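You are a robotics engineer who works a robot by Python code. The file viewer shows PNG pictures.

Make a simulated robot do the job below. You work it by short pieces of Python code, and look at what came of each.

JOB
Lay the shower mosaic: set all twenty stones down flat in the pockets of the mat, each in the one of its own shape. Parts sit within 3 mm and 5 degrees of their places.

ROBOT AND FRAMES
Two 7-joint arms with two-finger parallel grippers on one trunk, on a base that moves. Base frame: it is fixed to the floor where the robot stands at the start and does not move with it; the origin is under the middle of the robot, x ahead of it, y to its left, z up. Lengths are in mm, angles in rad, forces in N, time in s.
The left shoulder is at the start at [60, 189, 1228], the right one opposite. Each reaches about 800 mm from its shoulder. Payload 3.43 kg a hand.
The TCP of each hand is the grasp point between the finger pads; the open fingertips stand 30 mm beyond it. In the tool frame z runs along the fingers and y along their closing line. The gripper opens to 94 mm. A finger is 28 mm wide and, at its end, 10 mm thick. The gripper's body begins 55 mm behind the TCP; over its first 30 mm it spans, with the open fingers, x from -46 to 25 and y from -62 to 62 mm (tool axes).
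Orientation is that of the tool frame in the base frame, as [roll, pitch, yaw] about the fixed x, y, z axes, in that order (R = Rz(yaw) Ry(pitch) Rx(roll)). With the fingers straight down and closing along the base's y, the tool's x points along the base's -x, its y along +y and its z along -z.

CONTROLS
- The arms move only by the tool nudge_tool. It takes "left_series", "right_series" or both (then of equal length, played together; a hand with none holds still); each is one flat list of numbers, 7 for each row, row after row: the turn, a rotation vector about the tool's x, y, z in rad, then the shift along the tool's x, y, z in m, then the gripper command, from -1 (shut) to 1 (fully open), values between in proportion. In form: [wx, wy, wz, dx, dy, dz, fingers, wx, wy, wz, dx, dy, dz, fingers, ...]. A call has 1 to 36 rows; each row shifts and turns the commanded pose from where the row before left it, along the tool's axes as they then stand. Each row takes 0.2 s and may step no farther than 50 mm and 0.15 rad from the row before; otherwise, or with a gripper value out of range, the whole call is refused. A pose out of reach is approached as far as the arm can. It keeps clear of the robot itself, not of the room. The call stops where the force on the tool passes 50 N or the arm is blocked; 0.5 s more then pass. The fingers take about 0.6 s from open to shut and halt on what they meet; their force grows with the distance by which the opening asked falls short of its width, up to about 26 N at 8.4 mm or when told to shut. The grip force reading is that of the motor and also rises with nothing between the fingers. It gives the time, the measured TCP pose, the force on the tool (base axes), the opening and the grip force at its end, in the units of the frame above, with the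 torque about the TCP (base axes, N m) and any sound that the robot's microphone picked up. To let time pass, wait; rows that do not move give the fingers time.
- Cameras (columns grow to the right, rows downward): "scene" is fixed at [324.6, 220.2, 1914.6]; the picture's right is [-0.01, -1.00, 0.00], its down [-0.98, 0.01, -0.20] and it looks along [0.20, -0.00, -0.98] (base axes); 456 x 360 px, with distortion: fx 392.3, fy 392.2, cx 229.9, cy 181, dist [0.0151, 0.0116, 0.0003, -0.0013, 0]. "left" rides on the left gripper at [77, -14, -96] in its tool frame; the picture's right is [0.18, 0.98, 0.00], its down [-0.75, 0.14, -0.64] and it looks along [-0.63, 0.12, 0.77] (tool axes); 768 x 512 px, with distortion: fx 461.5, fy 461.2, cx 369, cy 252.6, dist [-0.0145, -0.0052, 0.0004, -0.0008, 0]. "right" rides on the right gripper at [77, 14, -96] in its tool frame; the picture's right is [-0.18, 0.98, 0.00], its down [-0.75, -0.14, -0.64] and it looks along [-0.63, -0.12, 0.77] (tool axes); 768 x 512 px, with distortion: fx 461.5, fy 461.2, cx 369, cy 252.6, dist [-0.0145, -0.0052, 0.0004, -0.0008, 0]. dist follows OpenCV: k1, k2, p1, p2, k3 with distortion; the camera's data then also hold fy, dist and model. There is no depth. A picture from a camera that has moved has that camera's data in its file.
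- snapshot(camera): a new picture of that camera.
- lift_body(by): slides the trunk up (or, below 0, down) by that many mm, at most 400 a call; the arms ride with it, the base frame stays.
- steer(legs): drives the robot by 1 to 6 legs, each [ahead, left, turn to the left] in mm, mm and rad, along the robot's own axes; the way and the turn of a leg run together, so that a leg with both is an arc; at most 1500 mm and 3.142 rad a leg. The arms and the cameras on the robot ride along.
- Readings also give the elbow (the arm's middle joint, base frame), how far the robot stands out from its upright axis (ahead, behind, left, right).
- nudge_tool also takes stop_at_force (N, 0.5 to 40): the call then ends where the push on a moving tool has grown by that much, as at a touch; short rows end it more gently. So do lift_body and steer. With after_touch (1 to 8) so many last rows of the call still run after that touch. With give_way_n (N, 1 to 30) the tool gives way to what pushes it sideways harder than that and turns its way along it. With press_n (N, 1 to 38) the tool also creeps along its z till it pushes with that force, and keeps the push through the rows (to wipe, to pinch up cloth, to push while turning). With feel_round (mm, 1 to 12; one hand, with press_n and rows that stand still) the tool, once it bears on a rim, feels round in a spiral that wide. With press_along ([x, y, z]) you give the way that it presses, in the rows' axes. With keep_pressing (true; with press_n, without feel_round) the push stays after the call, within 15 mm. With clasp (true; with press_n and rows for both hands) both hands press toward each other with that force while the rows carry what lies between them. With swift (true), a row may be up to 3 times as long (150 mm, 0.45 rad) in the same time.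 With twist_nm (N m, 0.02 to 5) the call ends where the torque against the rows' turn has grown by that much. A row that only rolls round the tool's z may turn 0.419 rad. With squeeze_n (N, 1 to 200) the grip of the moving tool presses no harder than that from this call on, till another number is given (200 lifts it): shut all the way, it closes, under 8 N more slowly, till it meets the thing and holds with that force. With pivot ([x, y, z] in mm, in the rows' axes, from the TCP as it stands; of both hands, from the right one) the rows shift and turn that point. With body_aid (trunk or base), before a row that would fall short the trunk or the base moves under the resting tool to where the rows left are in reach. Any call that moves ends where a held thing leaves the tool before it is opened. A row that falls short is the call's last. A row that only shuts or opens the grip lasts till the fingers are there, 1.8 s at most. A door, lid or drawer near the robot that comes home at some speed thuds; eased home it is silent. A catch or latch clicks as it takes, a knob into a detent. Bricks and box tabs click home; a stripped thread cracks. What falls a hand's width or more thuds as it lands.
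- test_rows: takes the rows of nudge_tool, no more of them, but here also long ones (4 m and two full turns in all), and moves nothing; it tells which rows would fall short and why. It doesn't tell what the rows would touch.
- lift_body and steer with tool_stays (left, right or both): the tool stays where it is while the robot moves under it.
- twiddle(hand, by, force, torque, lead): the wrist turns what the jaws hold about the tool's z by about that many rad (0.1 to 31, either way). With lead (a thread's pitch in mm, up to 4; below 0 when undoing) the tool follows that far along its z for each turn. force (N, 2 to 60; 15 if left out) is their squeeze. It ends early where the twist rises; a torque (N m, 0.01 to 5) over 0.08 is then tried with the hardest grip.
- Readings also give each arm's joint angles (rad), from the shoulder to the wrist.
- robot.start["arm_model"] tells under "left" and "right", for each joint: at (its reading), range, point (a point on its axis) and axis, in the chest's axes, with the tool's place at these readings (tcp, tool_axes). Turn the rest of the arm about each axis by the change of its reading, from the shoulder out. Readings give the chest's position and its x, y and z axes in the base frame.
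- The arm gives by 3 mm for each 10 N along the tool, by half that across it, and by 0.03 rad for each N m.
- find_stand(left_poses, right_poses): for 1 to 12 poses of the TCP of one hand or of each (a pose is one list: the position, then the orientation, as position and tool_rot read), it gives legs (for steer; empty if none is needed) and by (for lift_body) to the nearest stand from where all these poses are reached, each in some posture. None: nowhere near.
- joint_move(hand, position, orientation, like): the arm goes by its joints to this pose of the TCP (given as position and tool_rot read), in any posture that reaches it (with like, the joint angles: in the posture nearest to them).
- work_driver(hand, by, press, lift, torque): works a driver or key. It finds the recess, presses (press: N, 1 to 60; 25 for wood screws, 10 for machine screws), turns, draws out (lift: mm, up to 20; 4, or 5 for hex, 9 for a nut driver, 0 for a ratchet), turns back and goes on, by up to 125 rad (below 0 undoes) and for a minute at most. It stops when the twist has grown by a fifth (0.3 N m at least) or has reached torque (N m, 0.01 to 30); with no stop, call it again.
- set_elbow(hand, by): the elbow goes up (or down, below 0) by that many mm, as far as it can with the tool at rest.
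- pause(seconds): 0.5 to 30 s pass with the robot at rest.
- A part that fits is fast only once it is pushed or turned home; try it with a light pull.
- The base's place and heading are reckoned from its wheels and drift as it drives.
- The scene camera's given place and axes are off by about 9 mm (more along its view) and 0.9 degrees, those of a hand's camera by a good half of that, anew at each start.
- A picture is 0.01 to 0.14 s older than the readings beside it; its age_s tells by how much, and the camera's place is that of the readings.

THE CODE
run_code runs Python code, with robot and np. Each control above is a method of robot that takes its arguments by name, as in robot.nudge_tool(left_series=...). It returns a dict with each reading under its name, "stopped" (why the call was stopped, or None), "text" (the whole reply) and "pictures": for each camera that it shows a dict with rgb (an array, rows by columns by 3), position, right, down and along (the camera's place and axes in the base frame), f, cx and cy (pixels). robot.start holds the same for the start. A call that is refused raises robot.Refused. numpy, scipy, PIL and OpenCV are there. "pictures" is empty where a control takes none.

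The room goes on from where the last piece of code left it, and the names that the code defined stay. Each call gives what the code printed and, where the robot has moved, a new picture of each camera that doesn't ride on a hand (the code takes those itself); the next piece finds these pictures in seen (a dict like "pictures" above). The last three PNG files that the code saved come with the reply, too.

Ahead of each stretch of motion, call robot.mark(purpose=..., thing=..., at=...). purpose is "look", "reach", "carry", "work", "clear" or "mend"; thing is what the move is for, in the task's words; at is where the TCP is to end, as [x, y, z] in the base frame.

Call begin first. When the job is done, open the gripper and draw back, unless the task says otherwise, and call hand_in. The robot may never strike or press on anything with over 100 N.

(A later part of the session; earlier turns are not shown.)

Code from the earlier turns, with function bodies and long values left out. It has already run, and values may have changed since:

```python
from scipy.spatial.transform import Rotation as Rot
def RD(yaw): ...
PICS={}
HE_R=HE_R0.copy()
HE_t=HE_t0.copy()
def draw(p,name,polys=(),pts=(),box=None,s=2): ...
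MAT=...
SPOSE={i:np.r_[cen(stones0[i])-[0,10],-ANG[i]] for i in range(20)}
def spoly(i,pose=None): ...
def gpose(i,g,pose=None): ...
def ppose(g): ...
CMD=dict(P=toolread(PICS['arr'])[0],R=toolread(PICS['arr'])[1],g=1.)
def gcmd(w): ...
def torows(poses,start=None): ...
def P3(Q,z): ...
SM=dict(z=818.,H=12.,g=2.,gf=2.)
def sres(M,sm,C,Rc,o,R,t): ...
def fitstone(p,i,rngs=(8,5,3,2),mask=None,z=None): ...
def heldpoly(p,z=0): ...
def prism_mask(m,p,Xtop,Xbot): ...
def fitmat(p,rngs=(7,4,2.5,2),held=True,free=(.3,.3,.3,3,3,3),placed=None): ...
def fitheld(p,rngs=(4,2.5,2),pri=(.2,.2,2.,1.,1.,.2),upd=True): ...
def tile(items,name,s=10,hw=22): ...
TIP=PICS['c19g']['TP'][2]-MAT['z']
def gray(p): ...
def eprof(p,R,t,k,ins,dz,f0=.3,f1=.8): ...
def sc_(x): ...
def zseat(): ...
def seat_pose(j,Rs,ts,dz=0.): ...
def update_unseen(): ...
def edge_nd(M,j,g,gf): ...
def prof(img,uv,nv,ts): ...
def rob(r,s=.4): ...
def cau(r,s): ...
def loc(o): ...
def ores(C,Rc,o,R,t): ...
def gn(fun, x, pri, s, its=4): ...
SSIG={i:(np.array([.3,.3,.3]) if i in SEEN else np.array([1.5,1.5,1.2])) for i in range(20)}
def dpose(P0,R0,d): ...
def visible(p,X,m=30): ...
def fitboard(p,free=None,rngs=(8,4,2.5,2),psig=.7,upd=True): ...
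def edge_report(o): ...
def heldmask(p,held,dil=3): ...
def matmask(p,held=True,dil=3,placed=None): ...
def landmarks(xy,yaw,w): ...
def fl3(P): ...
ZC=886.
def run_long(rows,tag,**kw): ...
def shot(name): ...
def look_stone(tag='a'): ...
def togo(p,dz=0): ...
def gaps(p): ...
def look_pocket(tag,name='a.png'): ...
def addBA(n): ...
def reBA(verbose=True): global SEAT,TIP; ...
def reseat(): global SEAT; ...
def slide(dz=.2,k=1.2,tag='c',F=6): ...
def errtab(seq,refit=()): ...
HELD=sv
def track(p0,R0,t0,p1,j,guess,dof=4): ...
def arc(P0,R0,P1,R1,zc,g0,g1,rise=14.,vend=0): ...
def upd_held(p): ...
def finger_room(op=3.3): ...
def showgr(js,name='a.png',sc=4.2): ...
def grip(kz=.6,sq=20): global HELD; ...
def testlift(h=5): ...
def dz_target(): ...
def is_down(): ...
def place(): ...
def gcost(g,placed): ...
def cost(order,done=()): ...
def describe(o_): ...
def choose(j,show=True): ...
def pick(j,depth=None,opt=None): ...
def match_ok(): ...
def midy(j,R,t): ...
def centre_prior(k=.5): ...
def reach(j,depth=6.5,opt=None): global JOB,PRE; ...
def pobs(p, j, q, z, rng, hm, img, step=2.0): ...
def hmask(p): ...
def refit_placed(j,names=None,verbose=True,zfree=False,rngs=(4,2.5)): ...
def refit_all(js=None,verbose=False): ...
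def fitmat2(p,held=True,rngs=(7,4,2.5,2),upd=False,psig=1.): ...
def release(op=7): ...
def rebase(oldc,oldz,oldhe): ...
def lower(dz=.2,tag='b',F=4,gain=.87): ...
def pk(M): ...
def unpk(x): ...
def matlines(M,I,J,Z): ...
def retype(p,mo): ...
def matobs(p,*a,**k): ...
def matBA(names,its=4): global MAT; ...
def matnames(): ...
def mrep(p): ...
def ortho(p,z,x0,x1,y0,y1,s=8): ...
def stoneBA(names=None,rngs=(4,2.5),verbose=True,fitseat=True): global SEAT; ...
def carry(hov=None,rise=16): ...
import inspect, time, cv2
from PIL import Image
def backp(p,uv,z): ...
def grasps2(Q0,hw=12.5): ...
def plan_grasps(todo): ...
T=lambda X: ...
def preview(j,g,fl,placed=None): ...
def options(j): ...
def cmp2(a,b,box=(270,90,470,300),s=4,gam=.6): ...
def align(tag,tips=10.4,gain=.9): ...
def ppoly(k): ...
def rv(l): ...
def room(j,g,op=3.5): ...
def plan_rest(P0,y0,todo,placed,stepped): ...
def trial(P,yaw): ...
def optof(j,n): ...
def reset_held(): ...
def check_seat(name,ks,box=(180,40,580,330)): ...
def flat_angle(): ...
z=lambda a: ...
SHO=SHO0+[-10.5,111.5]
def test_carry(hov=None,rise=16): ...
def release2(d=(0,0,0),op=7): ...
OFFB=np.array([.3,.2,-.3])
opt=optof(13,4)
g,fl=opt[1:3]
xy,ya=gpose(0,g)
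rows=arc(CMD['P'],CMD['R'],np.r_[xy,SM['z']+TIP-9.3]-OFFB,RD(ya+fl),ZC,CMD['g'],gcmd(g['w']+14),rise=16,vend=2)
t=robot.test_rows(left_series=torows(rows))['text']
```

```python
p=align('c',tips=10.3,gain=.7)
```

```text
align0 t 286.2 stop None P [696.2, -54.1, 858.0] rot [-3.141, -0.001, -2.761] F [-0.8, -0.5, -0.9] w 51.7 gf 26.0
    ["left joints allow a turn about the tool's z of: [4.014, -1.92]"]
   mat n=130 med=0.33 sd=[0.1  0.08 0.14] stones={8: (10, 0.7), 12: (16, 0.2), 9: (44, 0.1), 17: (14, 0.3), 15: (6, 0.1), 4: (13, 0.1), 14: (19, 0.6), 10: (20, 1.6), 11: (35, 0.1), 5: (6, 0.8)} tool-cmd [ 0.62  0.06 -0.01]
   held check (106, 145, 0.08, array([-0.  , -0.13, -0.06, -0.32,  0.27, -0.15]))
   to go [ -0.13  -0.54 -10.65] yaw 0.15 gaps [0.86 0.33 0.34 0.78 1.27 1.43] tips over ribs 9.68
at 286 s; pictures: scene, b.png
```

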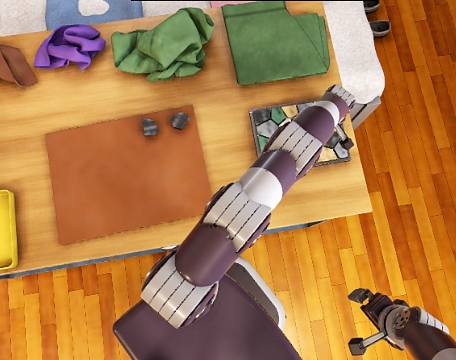

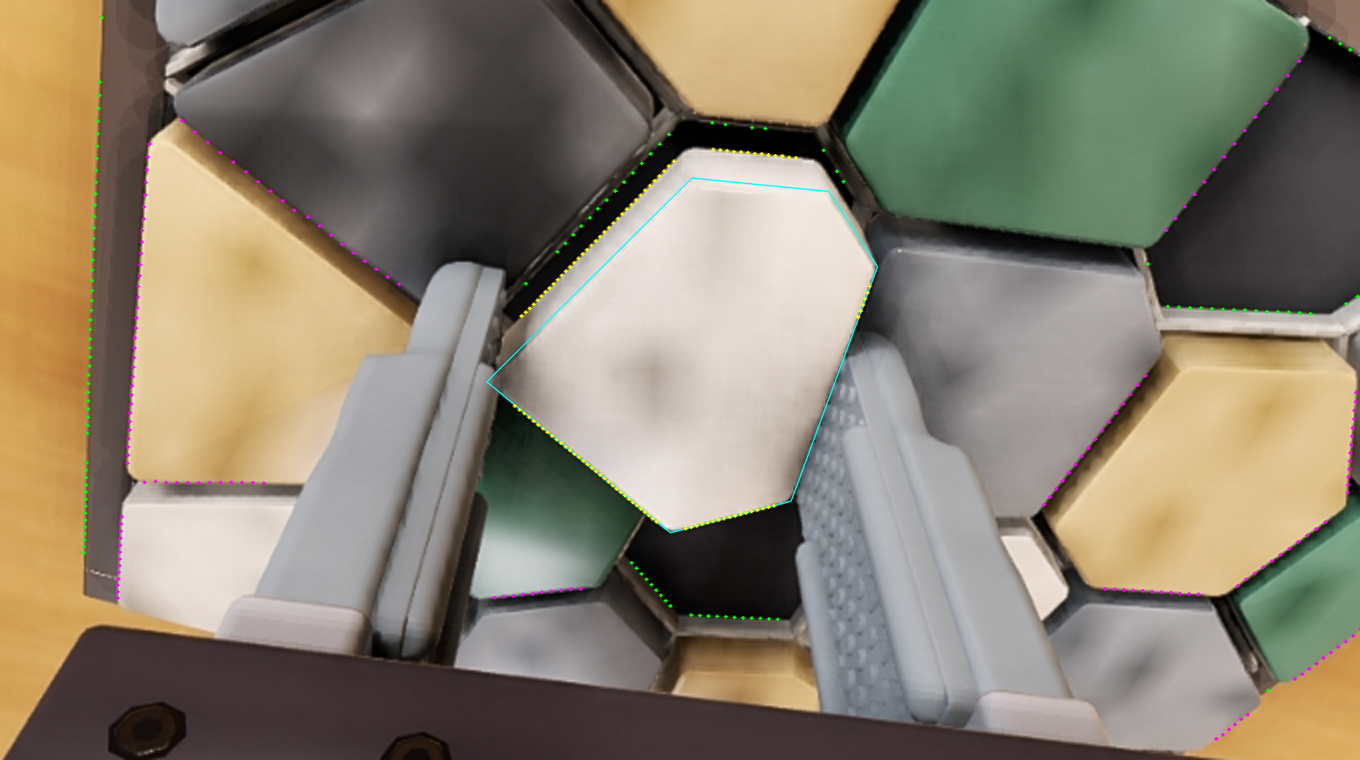

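```python
ok=release2((-.1,-.3,.4));print(ok);check_seat('r0',[13,12,14,8,17,18])
```

```text
rel0 t 287.0 stop None P [696.6, -55.3, 858.2] rot [-3.136, 0.009, -2.763] F [-0.8, 0.9, 0.4] w 58.7 gf 0.1
    ["left joints allow a turn about the tool's z of: [4.014, -1.92]"]
   mat n=113 med=0.24 sd=[0.12 0.13 0.13] stones={8: (11, 0.4), 12: (15, 0.4), 9: (39, 0.1), 17: (32, 0.3), 15: (6, 0.1), 4: (15, 0.2), 14: (17, 0.6), 10: (20, 1.5), 11: (35, 0.1), 5: (6, 0.7), 13: (26, 0.1)} tool-cmd [-0.13 -0.67  0.11]
   stone moved [ -0.48  -0.31 -10.27  -0.45] corr {0: 0.99, 1: 1.0, 3: 0.87, 4: 0.36, 5: 0.74} top over seat 0.38 off centre [-0.34  0.25] turn -1.0
True
at 287 s; pictures: scene, c.png, a.png
```

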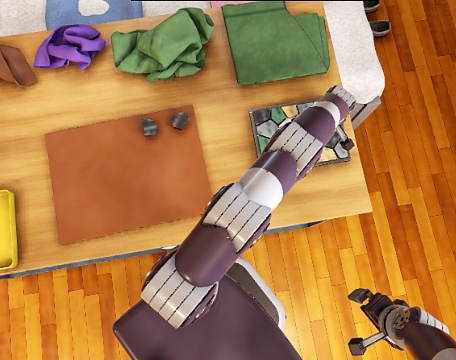

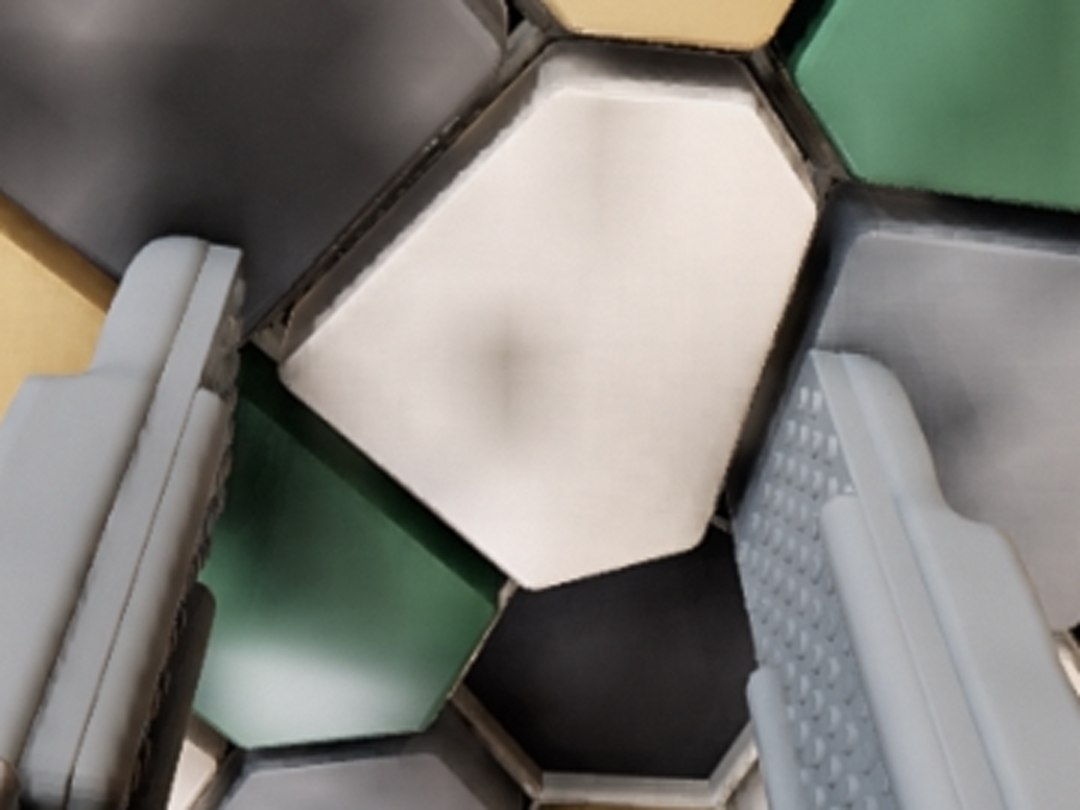

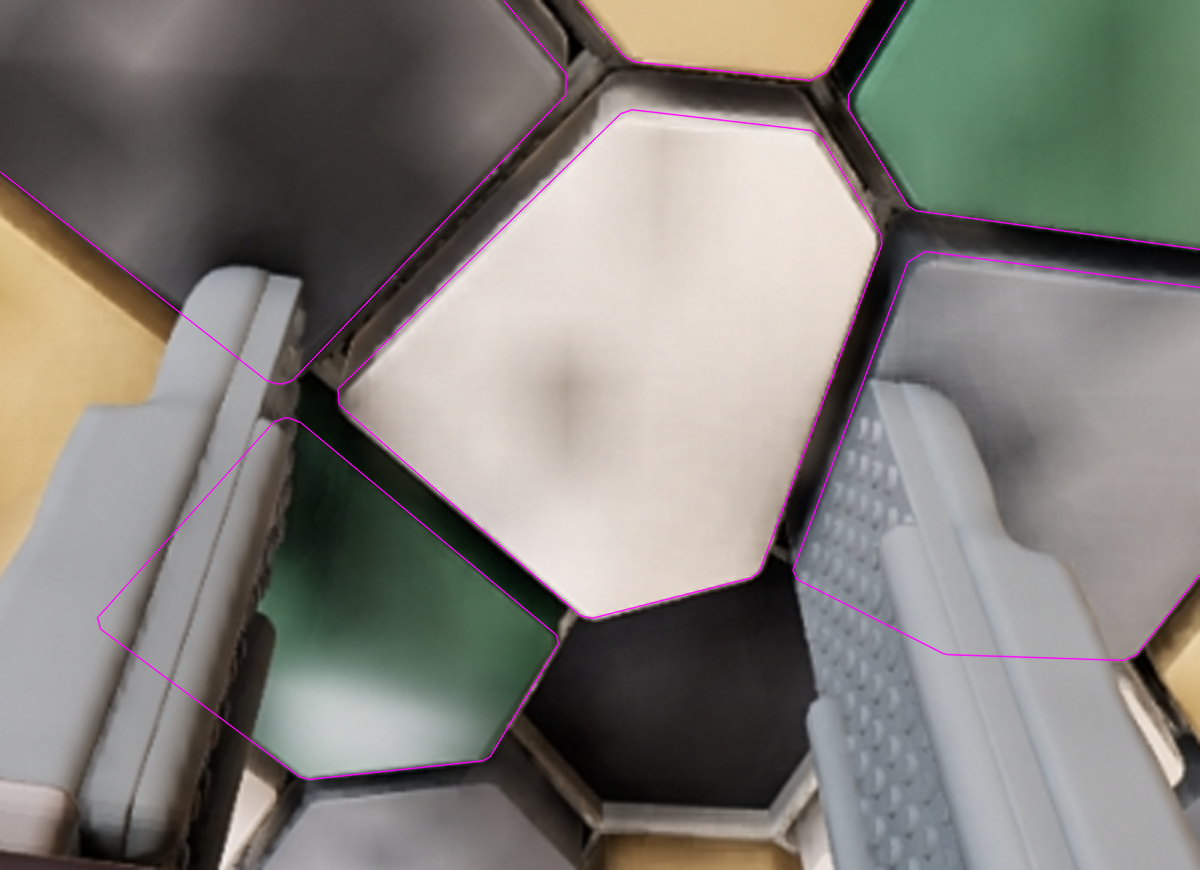

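```python
stoneBA(verbose=True)
OFFB=np.array([.5,.2,-.6]);ok=pick(7,depth=9.2,opt=optof(7,2));print(ok)
```

```text
P8 [ 0.04 -0.13 -0.13] sd [0.12 0.1  0.23] views 20 med 0.30
 P12 [-0.24 -0.26 -0.05] sd [0.07 0.07 0.16] views 26 med 0.16
 P19 [ 0.43 -0.32  0.07] sd [0.12 0.1  0.15] views 16 med 0.21
 P9 [-0.53  0.09 -0.02] sd [0.16 0.1  0.12] views 9 med 0.12
 P0 [-0.08  0.01 -0.22] sd [0.15 0.11 0.15] views 16 med 0.13
 P17 [-0.09 -0.34 -0.18] sd [0.11 0.1  0.19] views 22 med 0.24
 P18 [-0.96  0.57 -0.16] sd [0.15 0.2  0.22] views 9 med 0.19
 P3 [-0.3  -0.45  0.09] sd [0.15 0.18 0.35] views 12 med 0.22
 P15 [ 0.54  0.11 -0.07] sd [0.18 0.12 0.25] views 20 med 0.22
 P4 [ 0.68 -0.01  0.25] sd [0.2  0.15 0.27] views 9 med 0.39
 P14 [ 0.09 -0.33  0.39] sd [0.15 0.21 0.25] views 9 med 0.34
 P1 [0.41 0.2  0.08] sd [0.17 0.19 0.39] views 16 med 0.42
 P10 [-0.21  0.11  0.1 ] sd [0.32 0.18 0.25] views 13 med 0.88
 P11 [ 0.14  0.29 -0.02] sd [0.11 0.12 0.27] views 11 med 0.13
 P5 [ 0.01  0.19 -0.25] sd [0.14 0.16 0.22] views 9 med 0.19
 P2 [-0.05 -0.07  0.13] sd [0.44 0.25 0.47] views 5 med 0.18
 P6 [-0.13  0.27  0.06] sd [0.55 0.29 0.48] views 1 med 0.15
 P13 [-0.07  0.15 -0.01] sd [0.27 0.41 0.47] views 1 med 0.15
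SEAT 8.96 +- 0.05
clearance on board 26.6
reach4 t 290.8 stop None P [740.4, 339.5, 843.2] rot [3.14, 0.007, -2.769] F [-0.3, -0.3, 0.7] w 66.6 gf 0.1
    ["left joints allow a turn about the tool's z of: [3.142, -2.618]"]
  tool-cmd [0.49 0.34 1.24] sd [0.59 0.59 0.33] stone moved [-1.37 -1.27 -0.1 ] edges {'0': (-0.5, 10), '1f': (-0.3, 13), '2f': (0.3, 25), '3': (-0.6, 11), '4': (0.0, 12), '5': (0.1, 12)}
  grasp err (tool) [ 1.8  -0.81  1.83] yaw -0.2 {3: (52, 0.5), 4: (83, 0.3)}
grip4 t 291.9 stop None P [739.4, 339.2, 841.2] rot [3.141, 0.005, -2.768] F [0.2, 0.5, 0.2] w 51.8 gf 25.9
    ["left joints allow a turn about the tool's z of: [3.142, -2.618]"]
  tool-cmd [0.14 0.55 0.83] sd [0.49 0.53 0.37] stone moved [-0.62  0.5   0.09] edges {'1f': (-1.2, 12), '2f': (0.2, 22), '3': (-0.3, 8), '4': (-0.1, 11), '5': (0.1, 12)}
  depth 8.87 w expected 52.8 in hand [-0.74  2.92 23.4 ] free fit (102, 128, 0.12, array([-0.47, -0.22,  0.91, -2.04, -1.97, -0.54]))
True
at 292 s; pictures: scene, a.png, b.png
```

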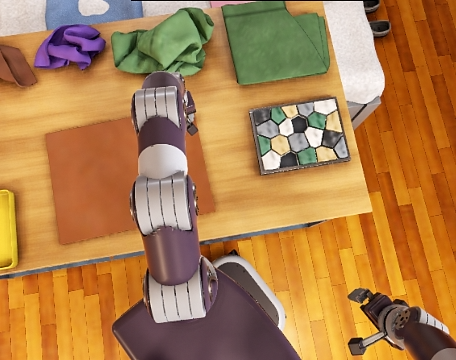

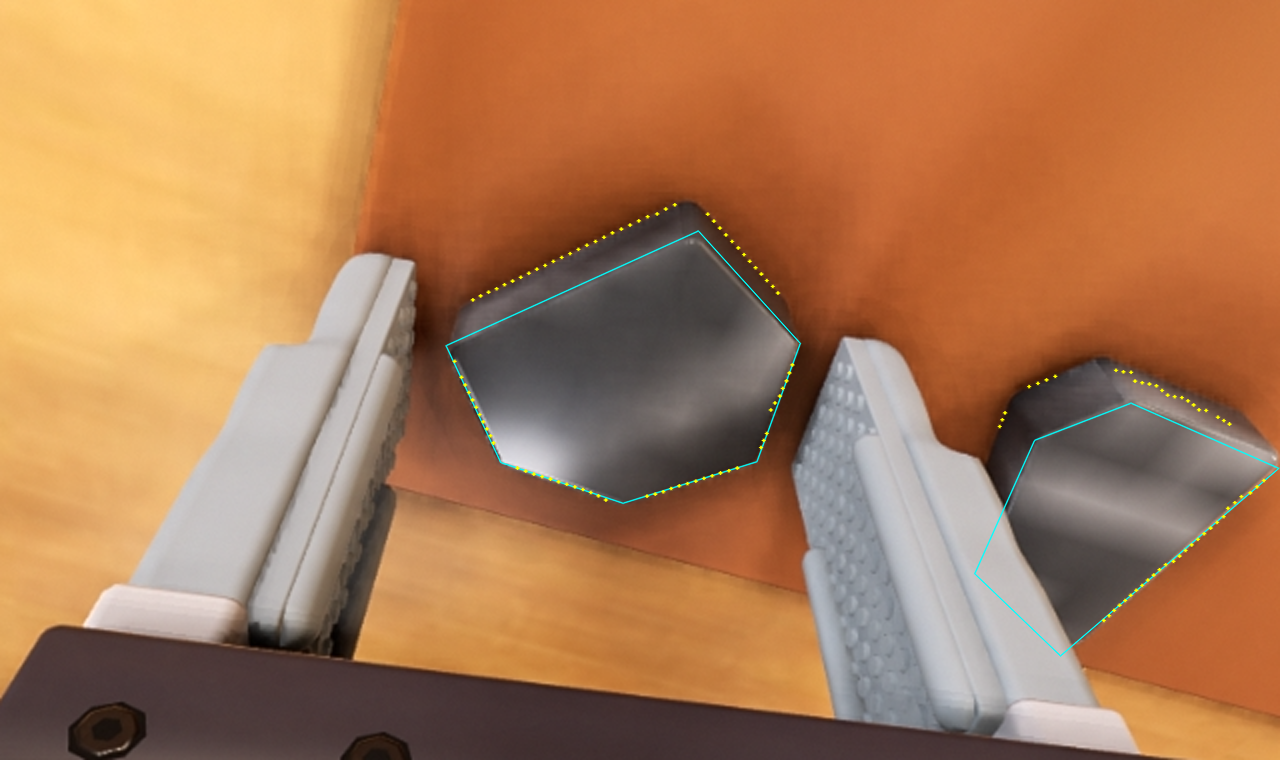

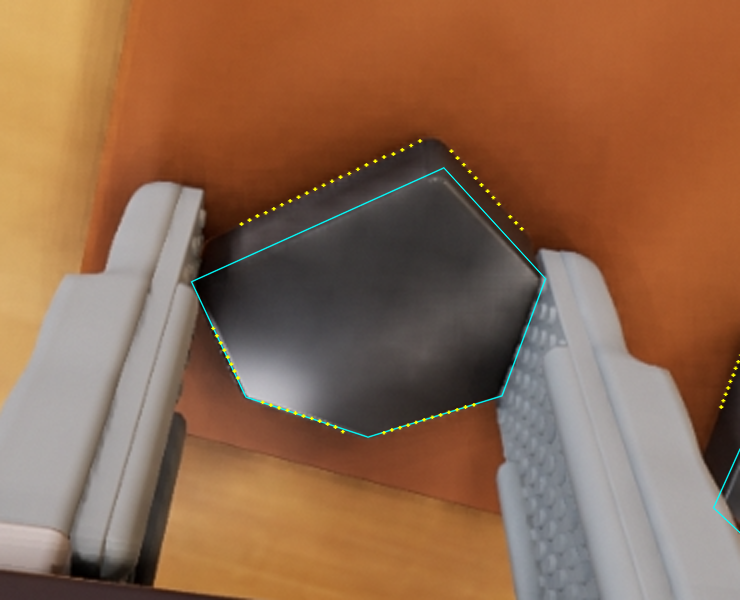

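```python
def chroma(p):
    a=p['rgb'].astype(np.float32);a=cv2.GaussianBlur(a,(0,0),.6);o=np.clip((a[...,0]-a[...,2])/(a[...,0]+a[...,2]+25)*380,0,255)
    q=dict(p);q['rgb']=np.repeat(o[...,None],3,2).astype(np.uint8);return q
pg=HELD['p'];pc=chroma(pg)
for q,nm in((pg,'rgb'),(pc,'chroma')):
    h=fitheld(q,rngs=(3,2,2),pri=(.8,.8,1.2,1.,1.,.5),upd=False);print(nm,h,edge_report(dict(q['ho'],r=sres(MAT,SM,HE_t,HE_R,q['ho'],HELD['R'],HELD['t']))))
print(flat_angle(),midy(7,HELD['R'],HELD['t']))
draw(pg,'a.png',[(heldpoly(pg),(0,255,255))],[(pc['ho']['uv'],(255,255,0))],box=(270,90,480,280),s=5)
q3=SPOSE[3].copy()
for nm in('s4a','s4g','s5pre'):
    SPOSE[3]=q3.copy();qq,o,med=fitstone(chroma(PICS[nm]),3,rngs=(14,10,6,4,3));print(nm,q3,qq,len(o['K']),med)
SPOSE[3]=q3.copy();qq,o,med=fitstone(chroma(PICS['s4a']),3,rngs=(14,10,6,4,3));SPOSE[3]=qq
draw(PICS['s4a'],'b.png',[(P3(spoly(3),SM['z']),(0,255,255))],[(o['uv'],(255,255,0))],box=(520,150,740,350),s=5)
```

```text
rgb (102, 128, 0.22, array([-0.26, -0.08,  0.32, -0.3 , -0.19, -0.02])) {'1f': (-0.8, 19), '2f': (0.1, 35), '3': (-0.3, 12), '4': (-0.1, 17), '5': (0.1, 19)}
chroma (102, 128, 0.24, array([-0.47, -0.51,  0.3 ,  0.27, -0.2 , -0.72])) {'1f': (-1.5, 19), '2f': (0.2, 35), '3': (0.9, 12), '4': (1.2, 17), '5': (-0.7, 19)}
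-0.0628235102916406 (np.float64(0.3393203404345986), np.float64(52.78657511236871))
s4a [719.37 429.47  -1.44] [717.44 429.71  -1.41] 63 0.1702487157198471
s4g [719.37 429.47  -1.44] [717.64 429.4   -1.41] 81 0.16175989249560344
s5pre [719.37 429.47  -1.44] None 16 9
at 292 s; pictures: a.png, b.png
```

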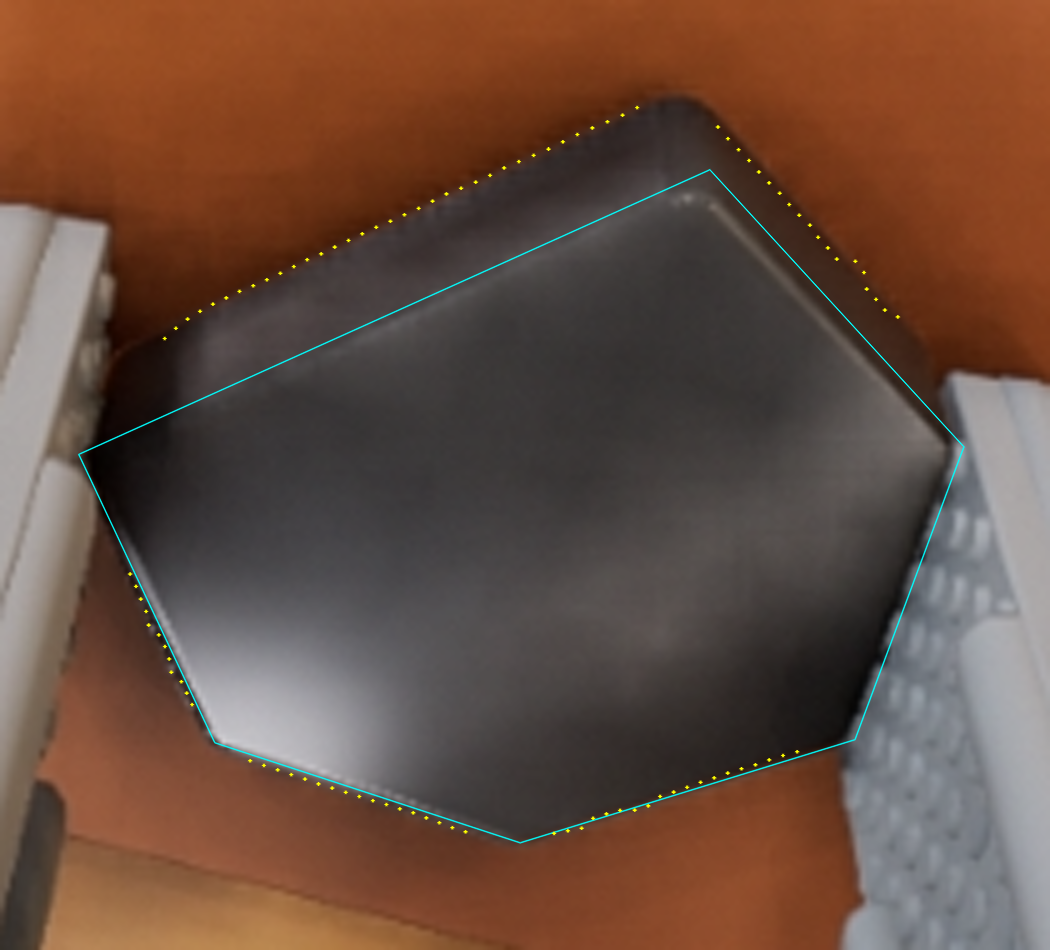

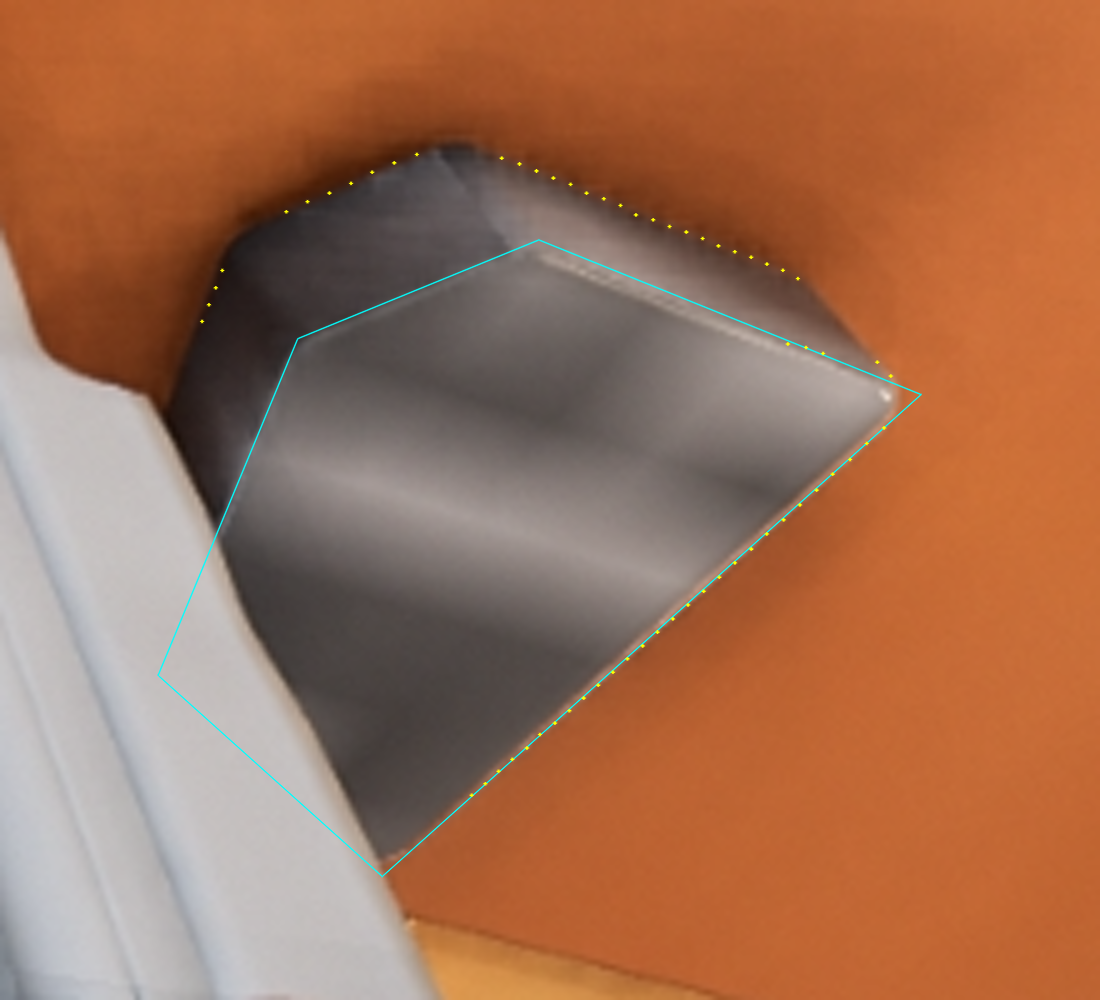

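```python
HELD['t']=HELD['t']+[-.35,-.25,.3];HELD['R']=Rot.from_rotvec([0,-.002,-.002]).as_matrix()@HELD['R'];SSIG[3]=np.array([1.,1.,1.])
HELD0=(HELD['R'].copy(),HELD['t'].copy());OFF=np.array([.6,-.4,.4])
if test_carry():
    p=carry();print(flat_angle(),HELD['t']-HELD0[1]);Image.fromarray(cmp2('s4g','c4a',box=(270,90,480,280),gam=.6)).save('b.png')
```

```text
24 531 {(-1, 12): -13.5, (-1, 6): -9.0, (1, 8): 1.3, (1, 3): -8.8, (1, 2): 2.1} every row is in reach
carry4 t 297.0 stop None P [727.0, -10.3, 861.6] rot [3.139, 0.0, 1.132] F [0.1, -0.1, -1.1] w 51.8 gf 26.3
    ["left joints allow a turn about the tool's z of: [1.571, -4.363]"]
   mat n=97 med=0.25 sd=[0.12 0.16 0.16] stones={8: (11, 0.1), 12: (14, 0.2), 17: (18, 0.7), 3: (24, 0.5), 4: (28, 0.6), 11: (23, 0.7), 2: (26, 0.1), 6: (21, 0.1), 13: (18, 0.2)} tool-cmd [0.88 0.68 0.6 ]
   held check (99, 128, 0.14, array([ 0.53, -0.29, -0.78,  0.32,  0.33,  0.13]))
   to go [ -0.37  -1.15 -12.27] yaw 0.02 gaps [ 1.02 -0.03 -0.19  1.33  2.07  2.  ] tips over ribs 12.65
   held (98, 128, 0.1, array([ 0.44, -0.28, -0.61,  0.1 ,  0.03,  0.05])) to go [ -0.3   -1.67 -12.88] yaw 0.05
   mid (np.float64(-0.2), 0.1) finger room {(-1, 12): -13.5, (-1, 6): -8.6, (1, 8): 0.9, (1, 3): -9.0, (1, 2): 2.5} to go [ -0.39  -1.62 -12.88]
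0.025086647625717946 [ 0.44 -0.18 -0.61]
at 297 s; pictures: scene, a.png, b.png
```

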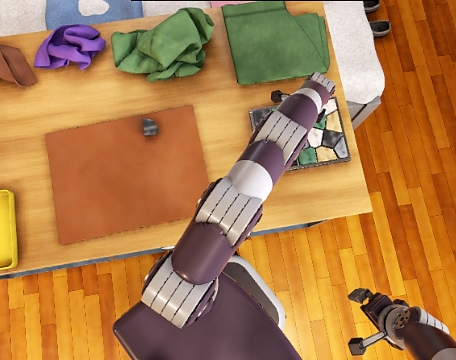

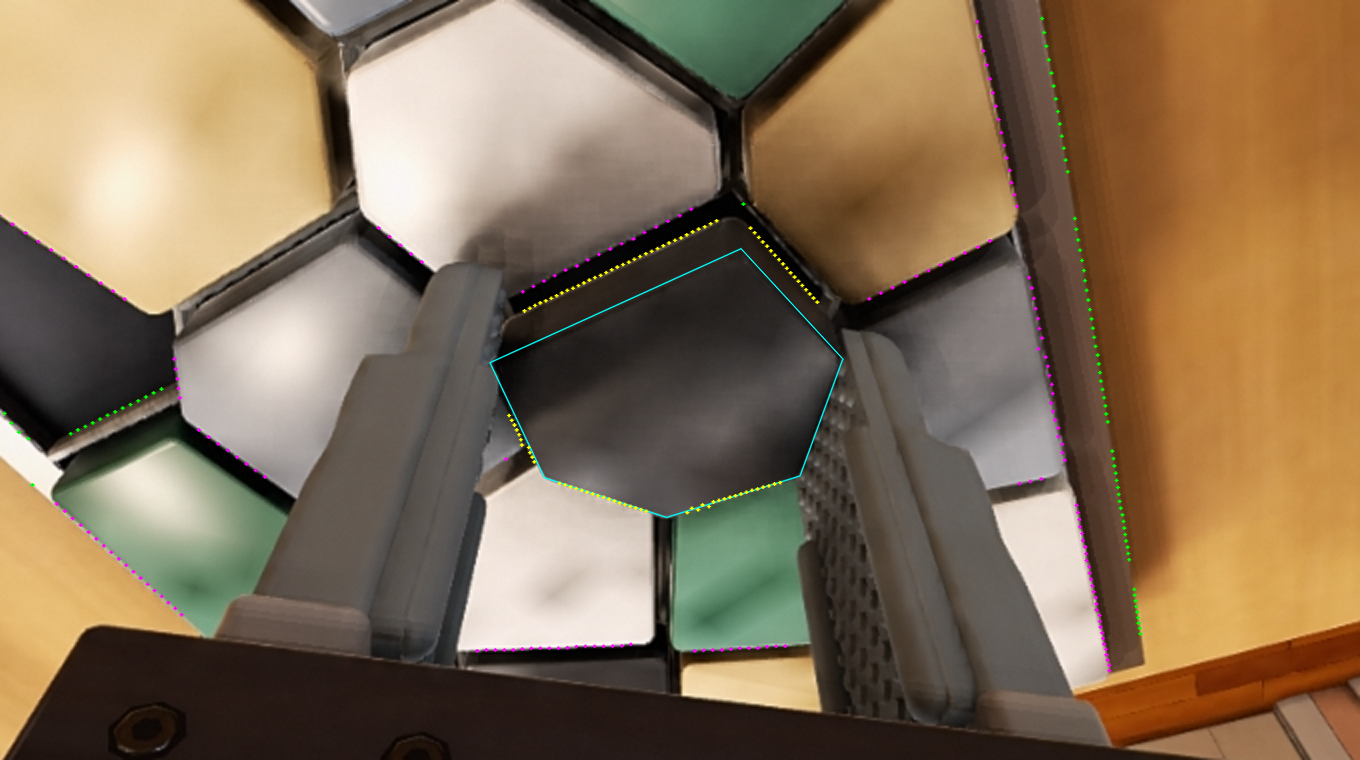

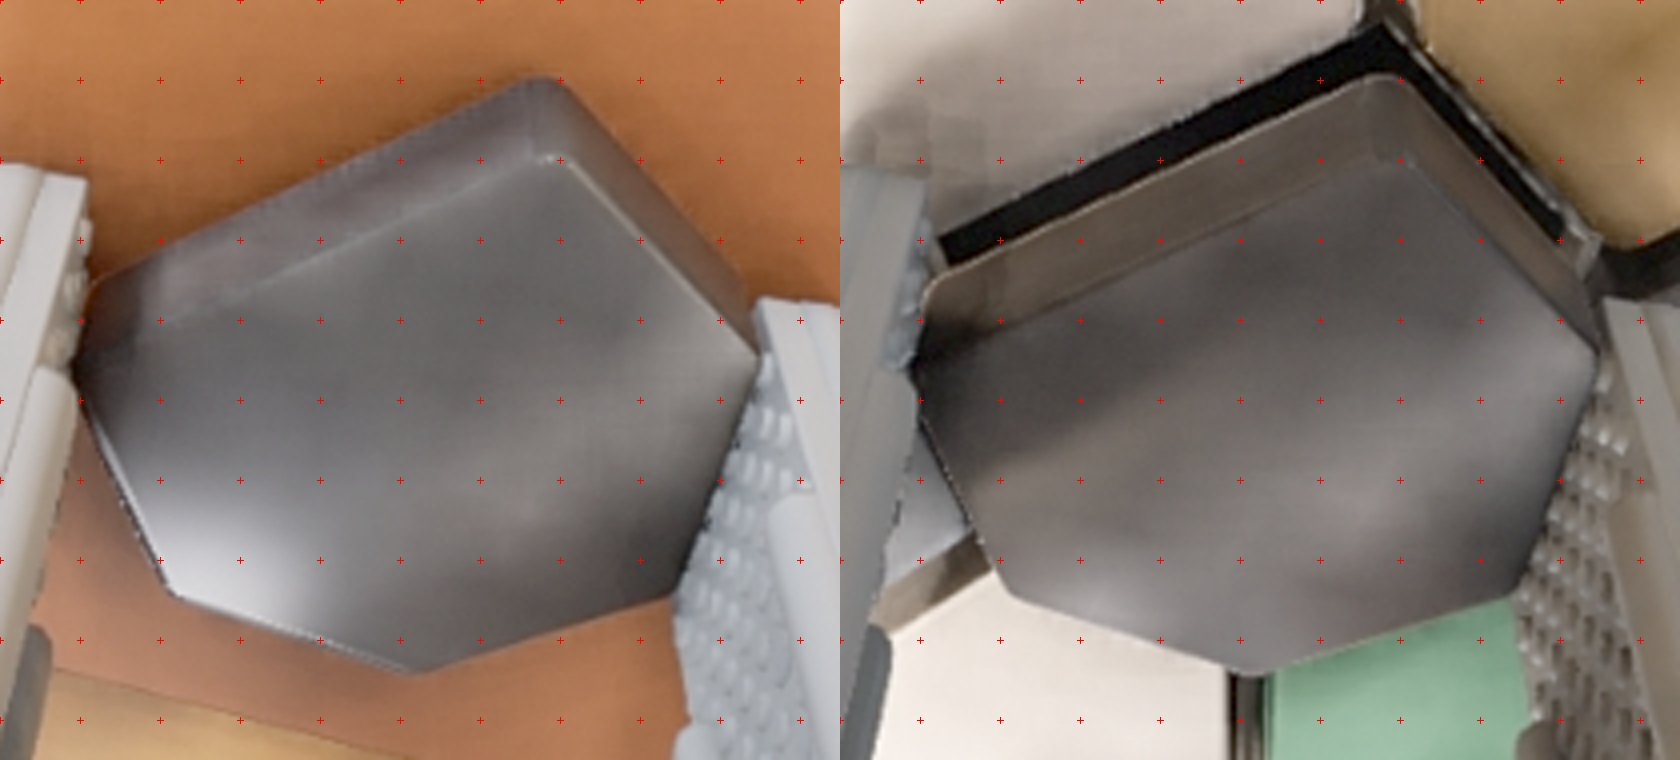

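```python
HELD['t']=HELD['t']+[-.12,0,.18]
p=align('b',tips=10.4,gain=.85)
```

```text
align4 t 297.9 stop None P [726.9, -10.9, 858.0] rot [3.139, 0.0, 1.132] F [-0.6, 0.8, -0.5] w 51.8 gf 26.0
    ["left joints allow a turn about the tool's z of: [1.571, -4.363]"]
   mat n=95 med=0.25 sd=[0.12 0.16 0.16] stones={8: (11, 0.1), 12: (13, 0.2), 17: (17, 0.2), 3: (24, 0.3), 4: (28, 0.7), 11: (22, 0.5), 2: (26, 0.1), 6: (20, 0.2), 13: (15, 0.1)} tool-cmd [1.38 1.06 0.29]
   held check (101, 128, 0.12, array([ 0.3 , -0.06, -0.45,  0.29,  0.17, -0.13]))
   to go [ -0.55  -0.59 -10.13] yaw 0.05 gaps [0.61 0.07 0.39 1.48 1.73 1.41] tips over ribs 10.09
at 298 s; pictures: scene, b.png
```

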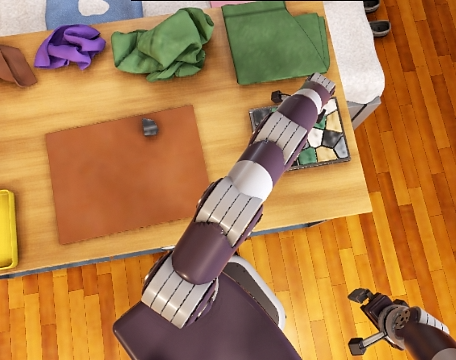

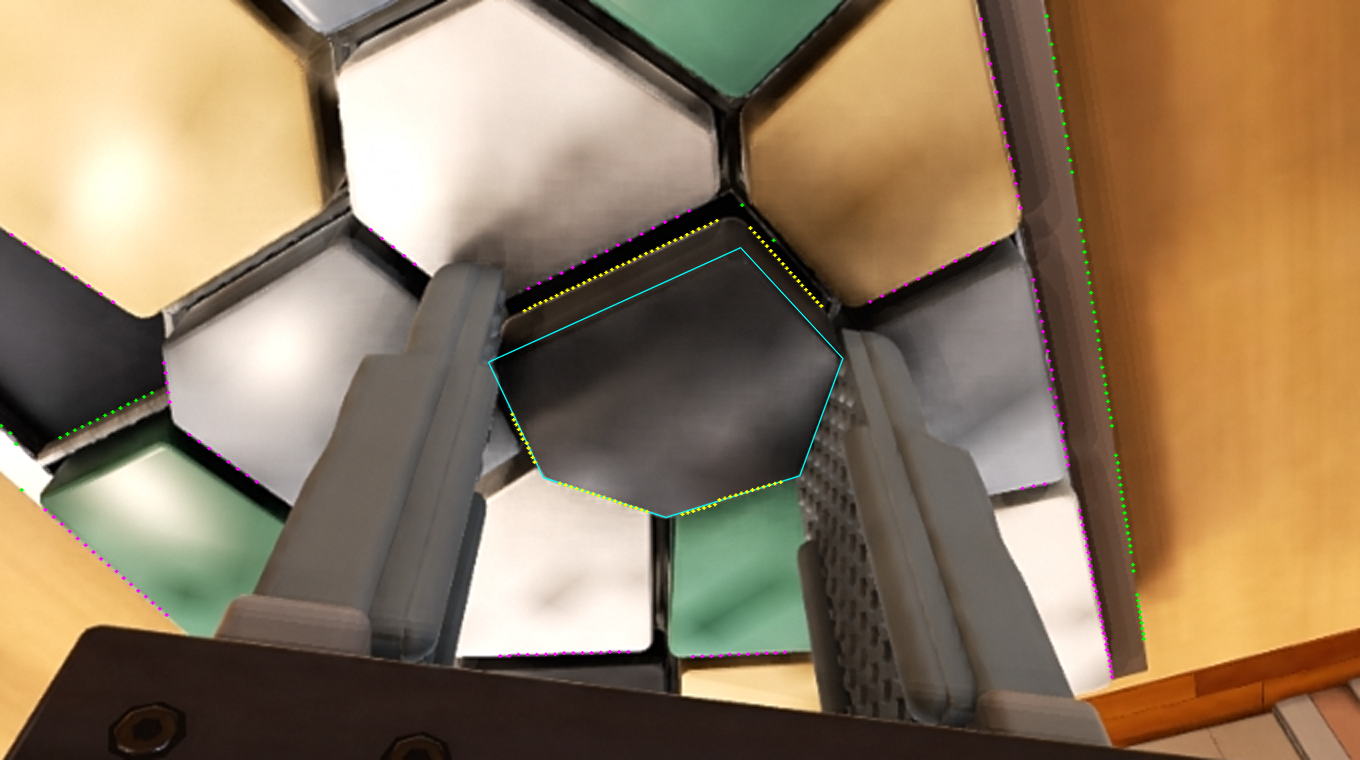

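```python
p=align('c',tips=10.3,gain=.8)
```

```text
align4 t 298.8 stop None P [727.2, -12.5, 858.8] rot [3.137, 0.0, 1.132] F [-0.5, 0.6, -0.7] w 51.8 gf 26.3
    ["left joints allow a turn about the tool's z of: [1.571, -4.363]"]
   mat n=98 med=0.28 sd=[0.11 0.16 0.16] stones={8: (11, 0.1), 12: (13, 0.2), 17: (17, 0.4), 3: (24, 0.3), 4: (28, 0.7), 11: (20, 0.6), 2: (26, 0.1), 6: (21, 0.2), 13: (17, 0.1)} tool-cmd [1.34 0.75 0.13]
   held check (101, 128, 0.12, array([ 0.31, -0.05, -0.46,  0.25,  0.12, -0.15]))
   to go [-0.1   0.2  -9.98] yaw 0.02 gaps [0.68 0.84 1.08 1.03 0.85 0.7 ] tips over ribs 9.93
at 299 s; pictures: scene, b.png
```

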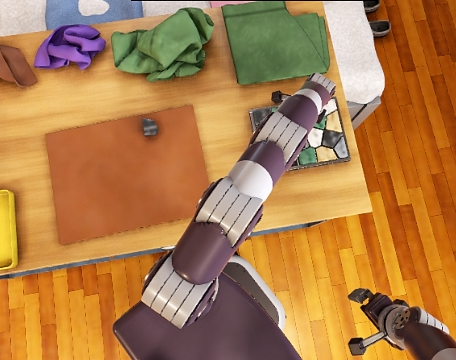

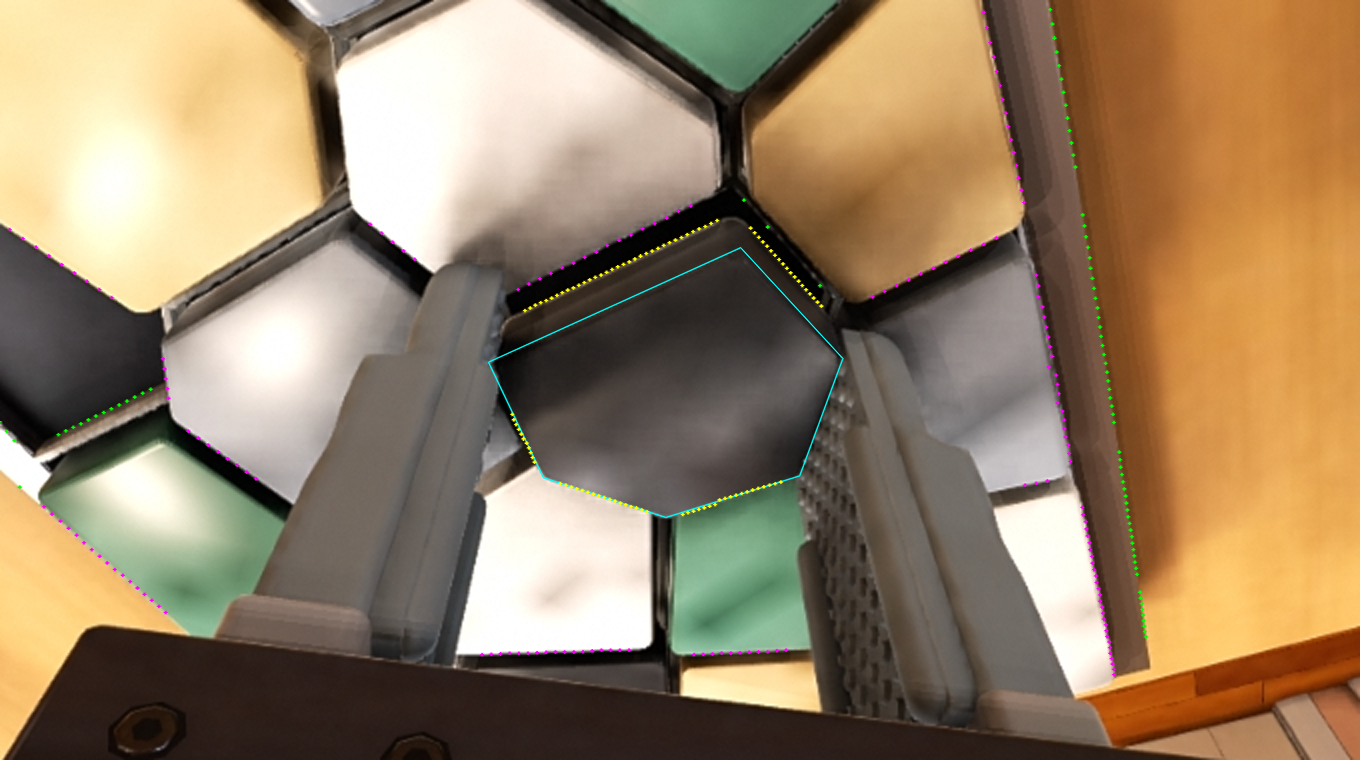

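```python
ok=release2((0,0,.3));print(ok);check_seat('r4',[7,6,2,3,8,13,12])
```

```text
rel4 t 299.8 stop None P [726.8, -12.6, 859.1] rot [3.139, 0.0, 1.132] F [0.0, 0.7, 0.0] w 59.2 gf 0.1
    ["left joints allow a turn about the tool's z of: [1.571, -4.363]"]
   mat n=88 med=0.22 sd=[0.13 0.15 0.16] stones={8: (13, 0.1), 12: (14, 0.2), 17: (15, 0.5), 3: (22, 0.3), 4: (17, 0.8), 11: (23, 0.6), 2: (26, 0.1), 6: (21, 0.1), 13: (19, 0.1), 7: (17, 0.1)} tool-cmd [0.99 0.88 0.22]
   stone moved [  0.66   0.13 -11.01   0.09] corr {1: 0.57, 2: 0.52, 3: 0.49, 4: 0.07, 5: 0.29} top over seat -1.03 off centre [ 0.76 -0.07] turn 0.2
False
at 300 s; pictures: scene, c.png, a.png
```

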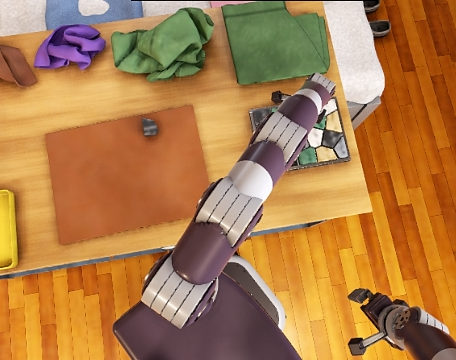

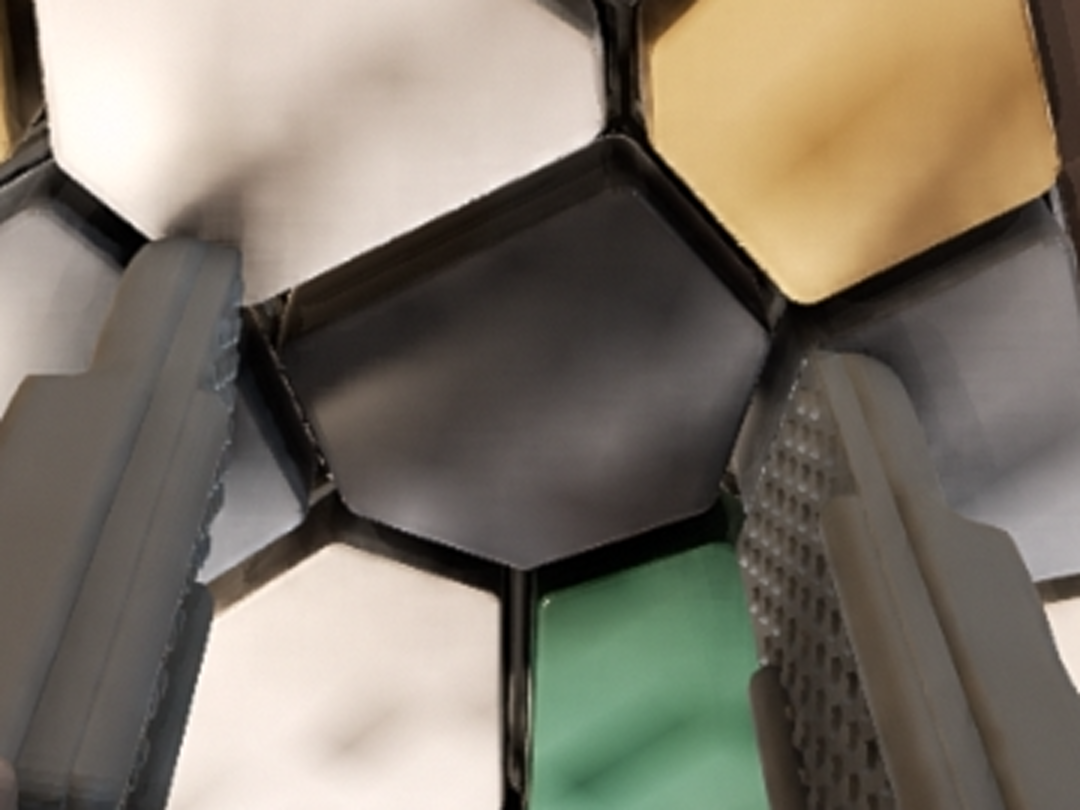

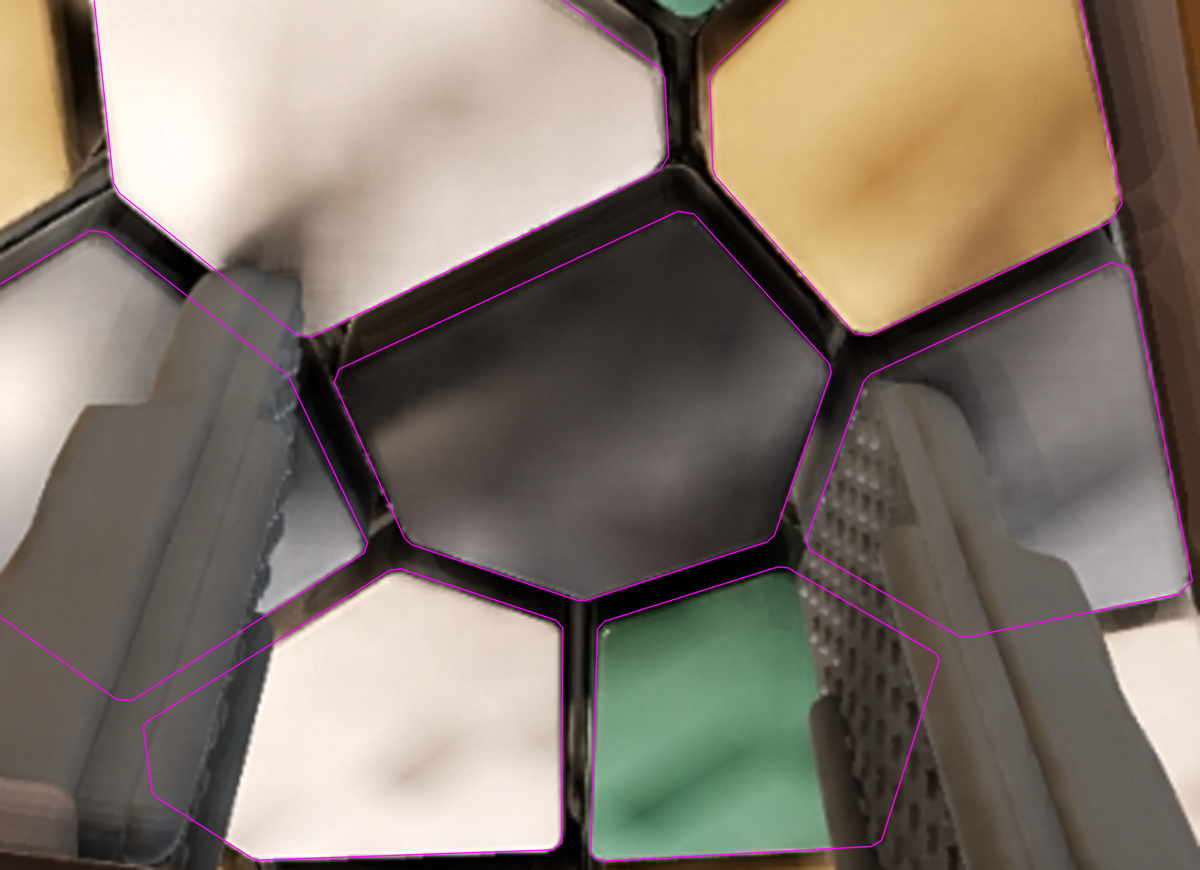

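```python
stoneBA(verbose=False)
OFFB=np.array([.4,.4,.3]);ok=pick(16,depth=9.3,opt=optof(16,4));print(ok)
```

```text
SEAT 8.97 +- 0.05
clearance on board 99
reach3 t 303.6 stop None P [715.9, 437.0, 842.0] rot [-3.141, -0.001, 1.375] F [0.4, 0.5, 0.1] w 64.1 gf 0.2
    ["left joints allow a turn about the tool's z of: [0.873, -5.061]"]
  tool-cmd [0.14 0.85 0.19] sd [0.57 0.6  0.48] stone moved [-0.56 -1.26  0.24] edges {'0f': (-2.3, 2), '1': (-0.2, 19), '2': (-0.0, 7), '3': (0.1, 17), '4': (-0.5, 19)}
  grasp err (tool) [-1.77 -0.02 -0.12] yaw 0.3 {3: (64, 0.3)}
grip3 t 304.7 stop None P [715.5, 435.0, 842.3] rot [3.138, -0.004, 1.377] F [-0.6, 0.3, 0.6] w 49.6 gf 25.9
    ["left joints allow a turn about the tool's z of: [0.873, -5.061]"]
  tool-cmd [-0.24 -0.25  0.37] sd [0.68 0.68 0.67] stone moved [-0.53 -1.48  0.27] edges {'0f': (-2.2, 1), '1': (-0.1, 13), '2': (-0.0, 7), '3': (0.1, 17)}
  depth 9.18 w expected 50.2 in hand [-7.47  2.49 23.09] free fit (60, 141, 0.14, array([-1.49,  0.01,  1.11, -0.48,  2.25, -0.64]))
True
at 305 s; pictures: scene, a.png, b.png
```

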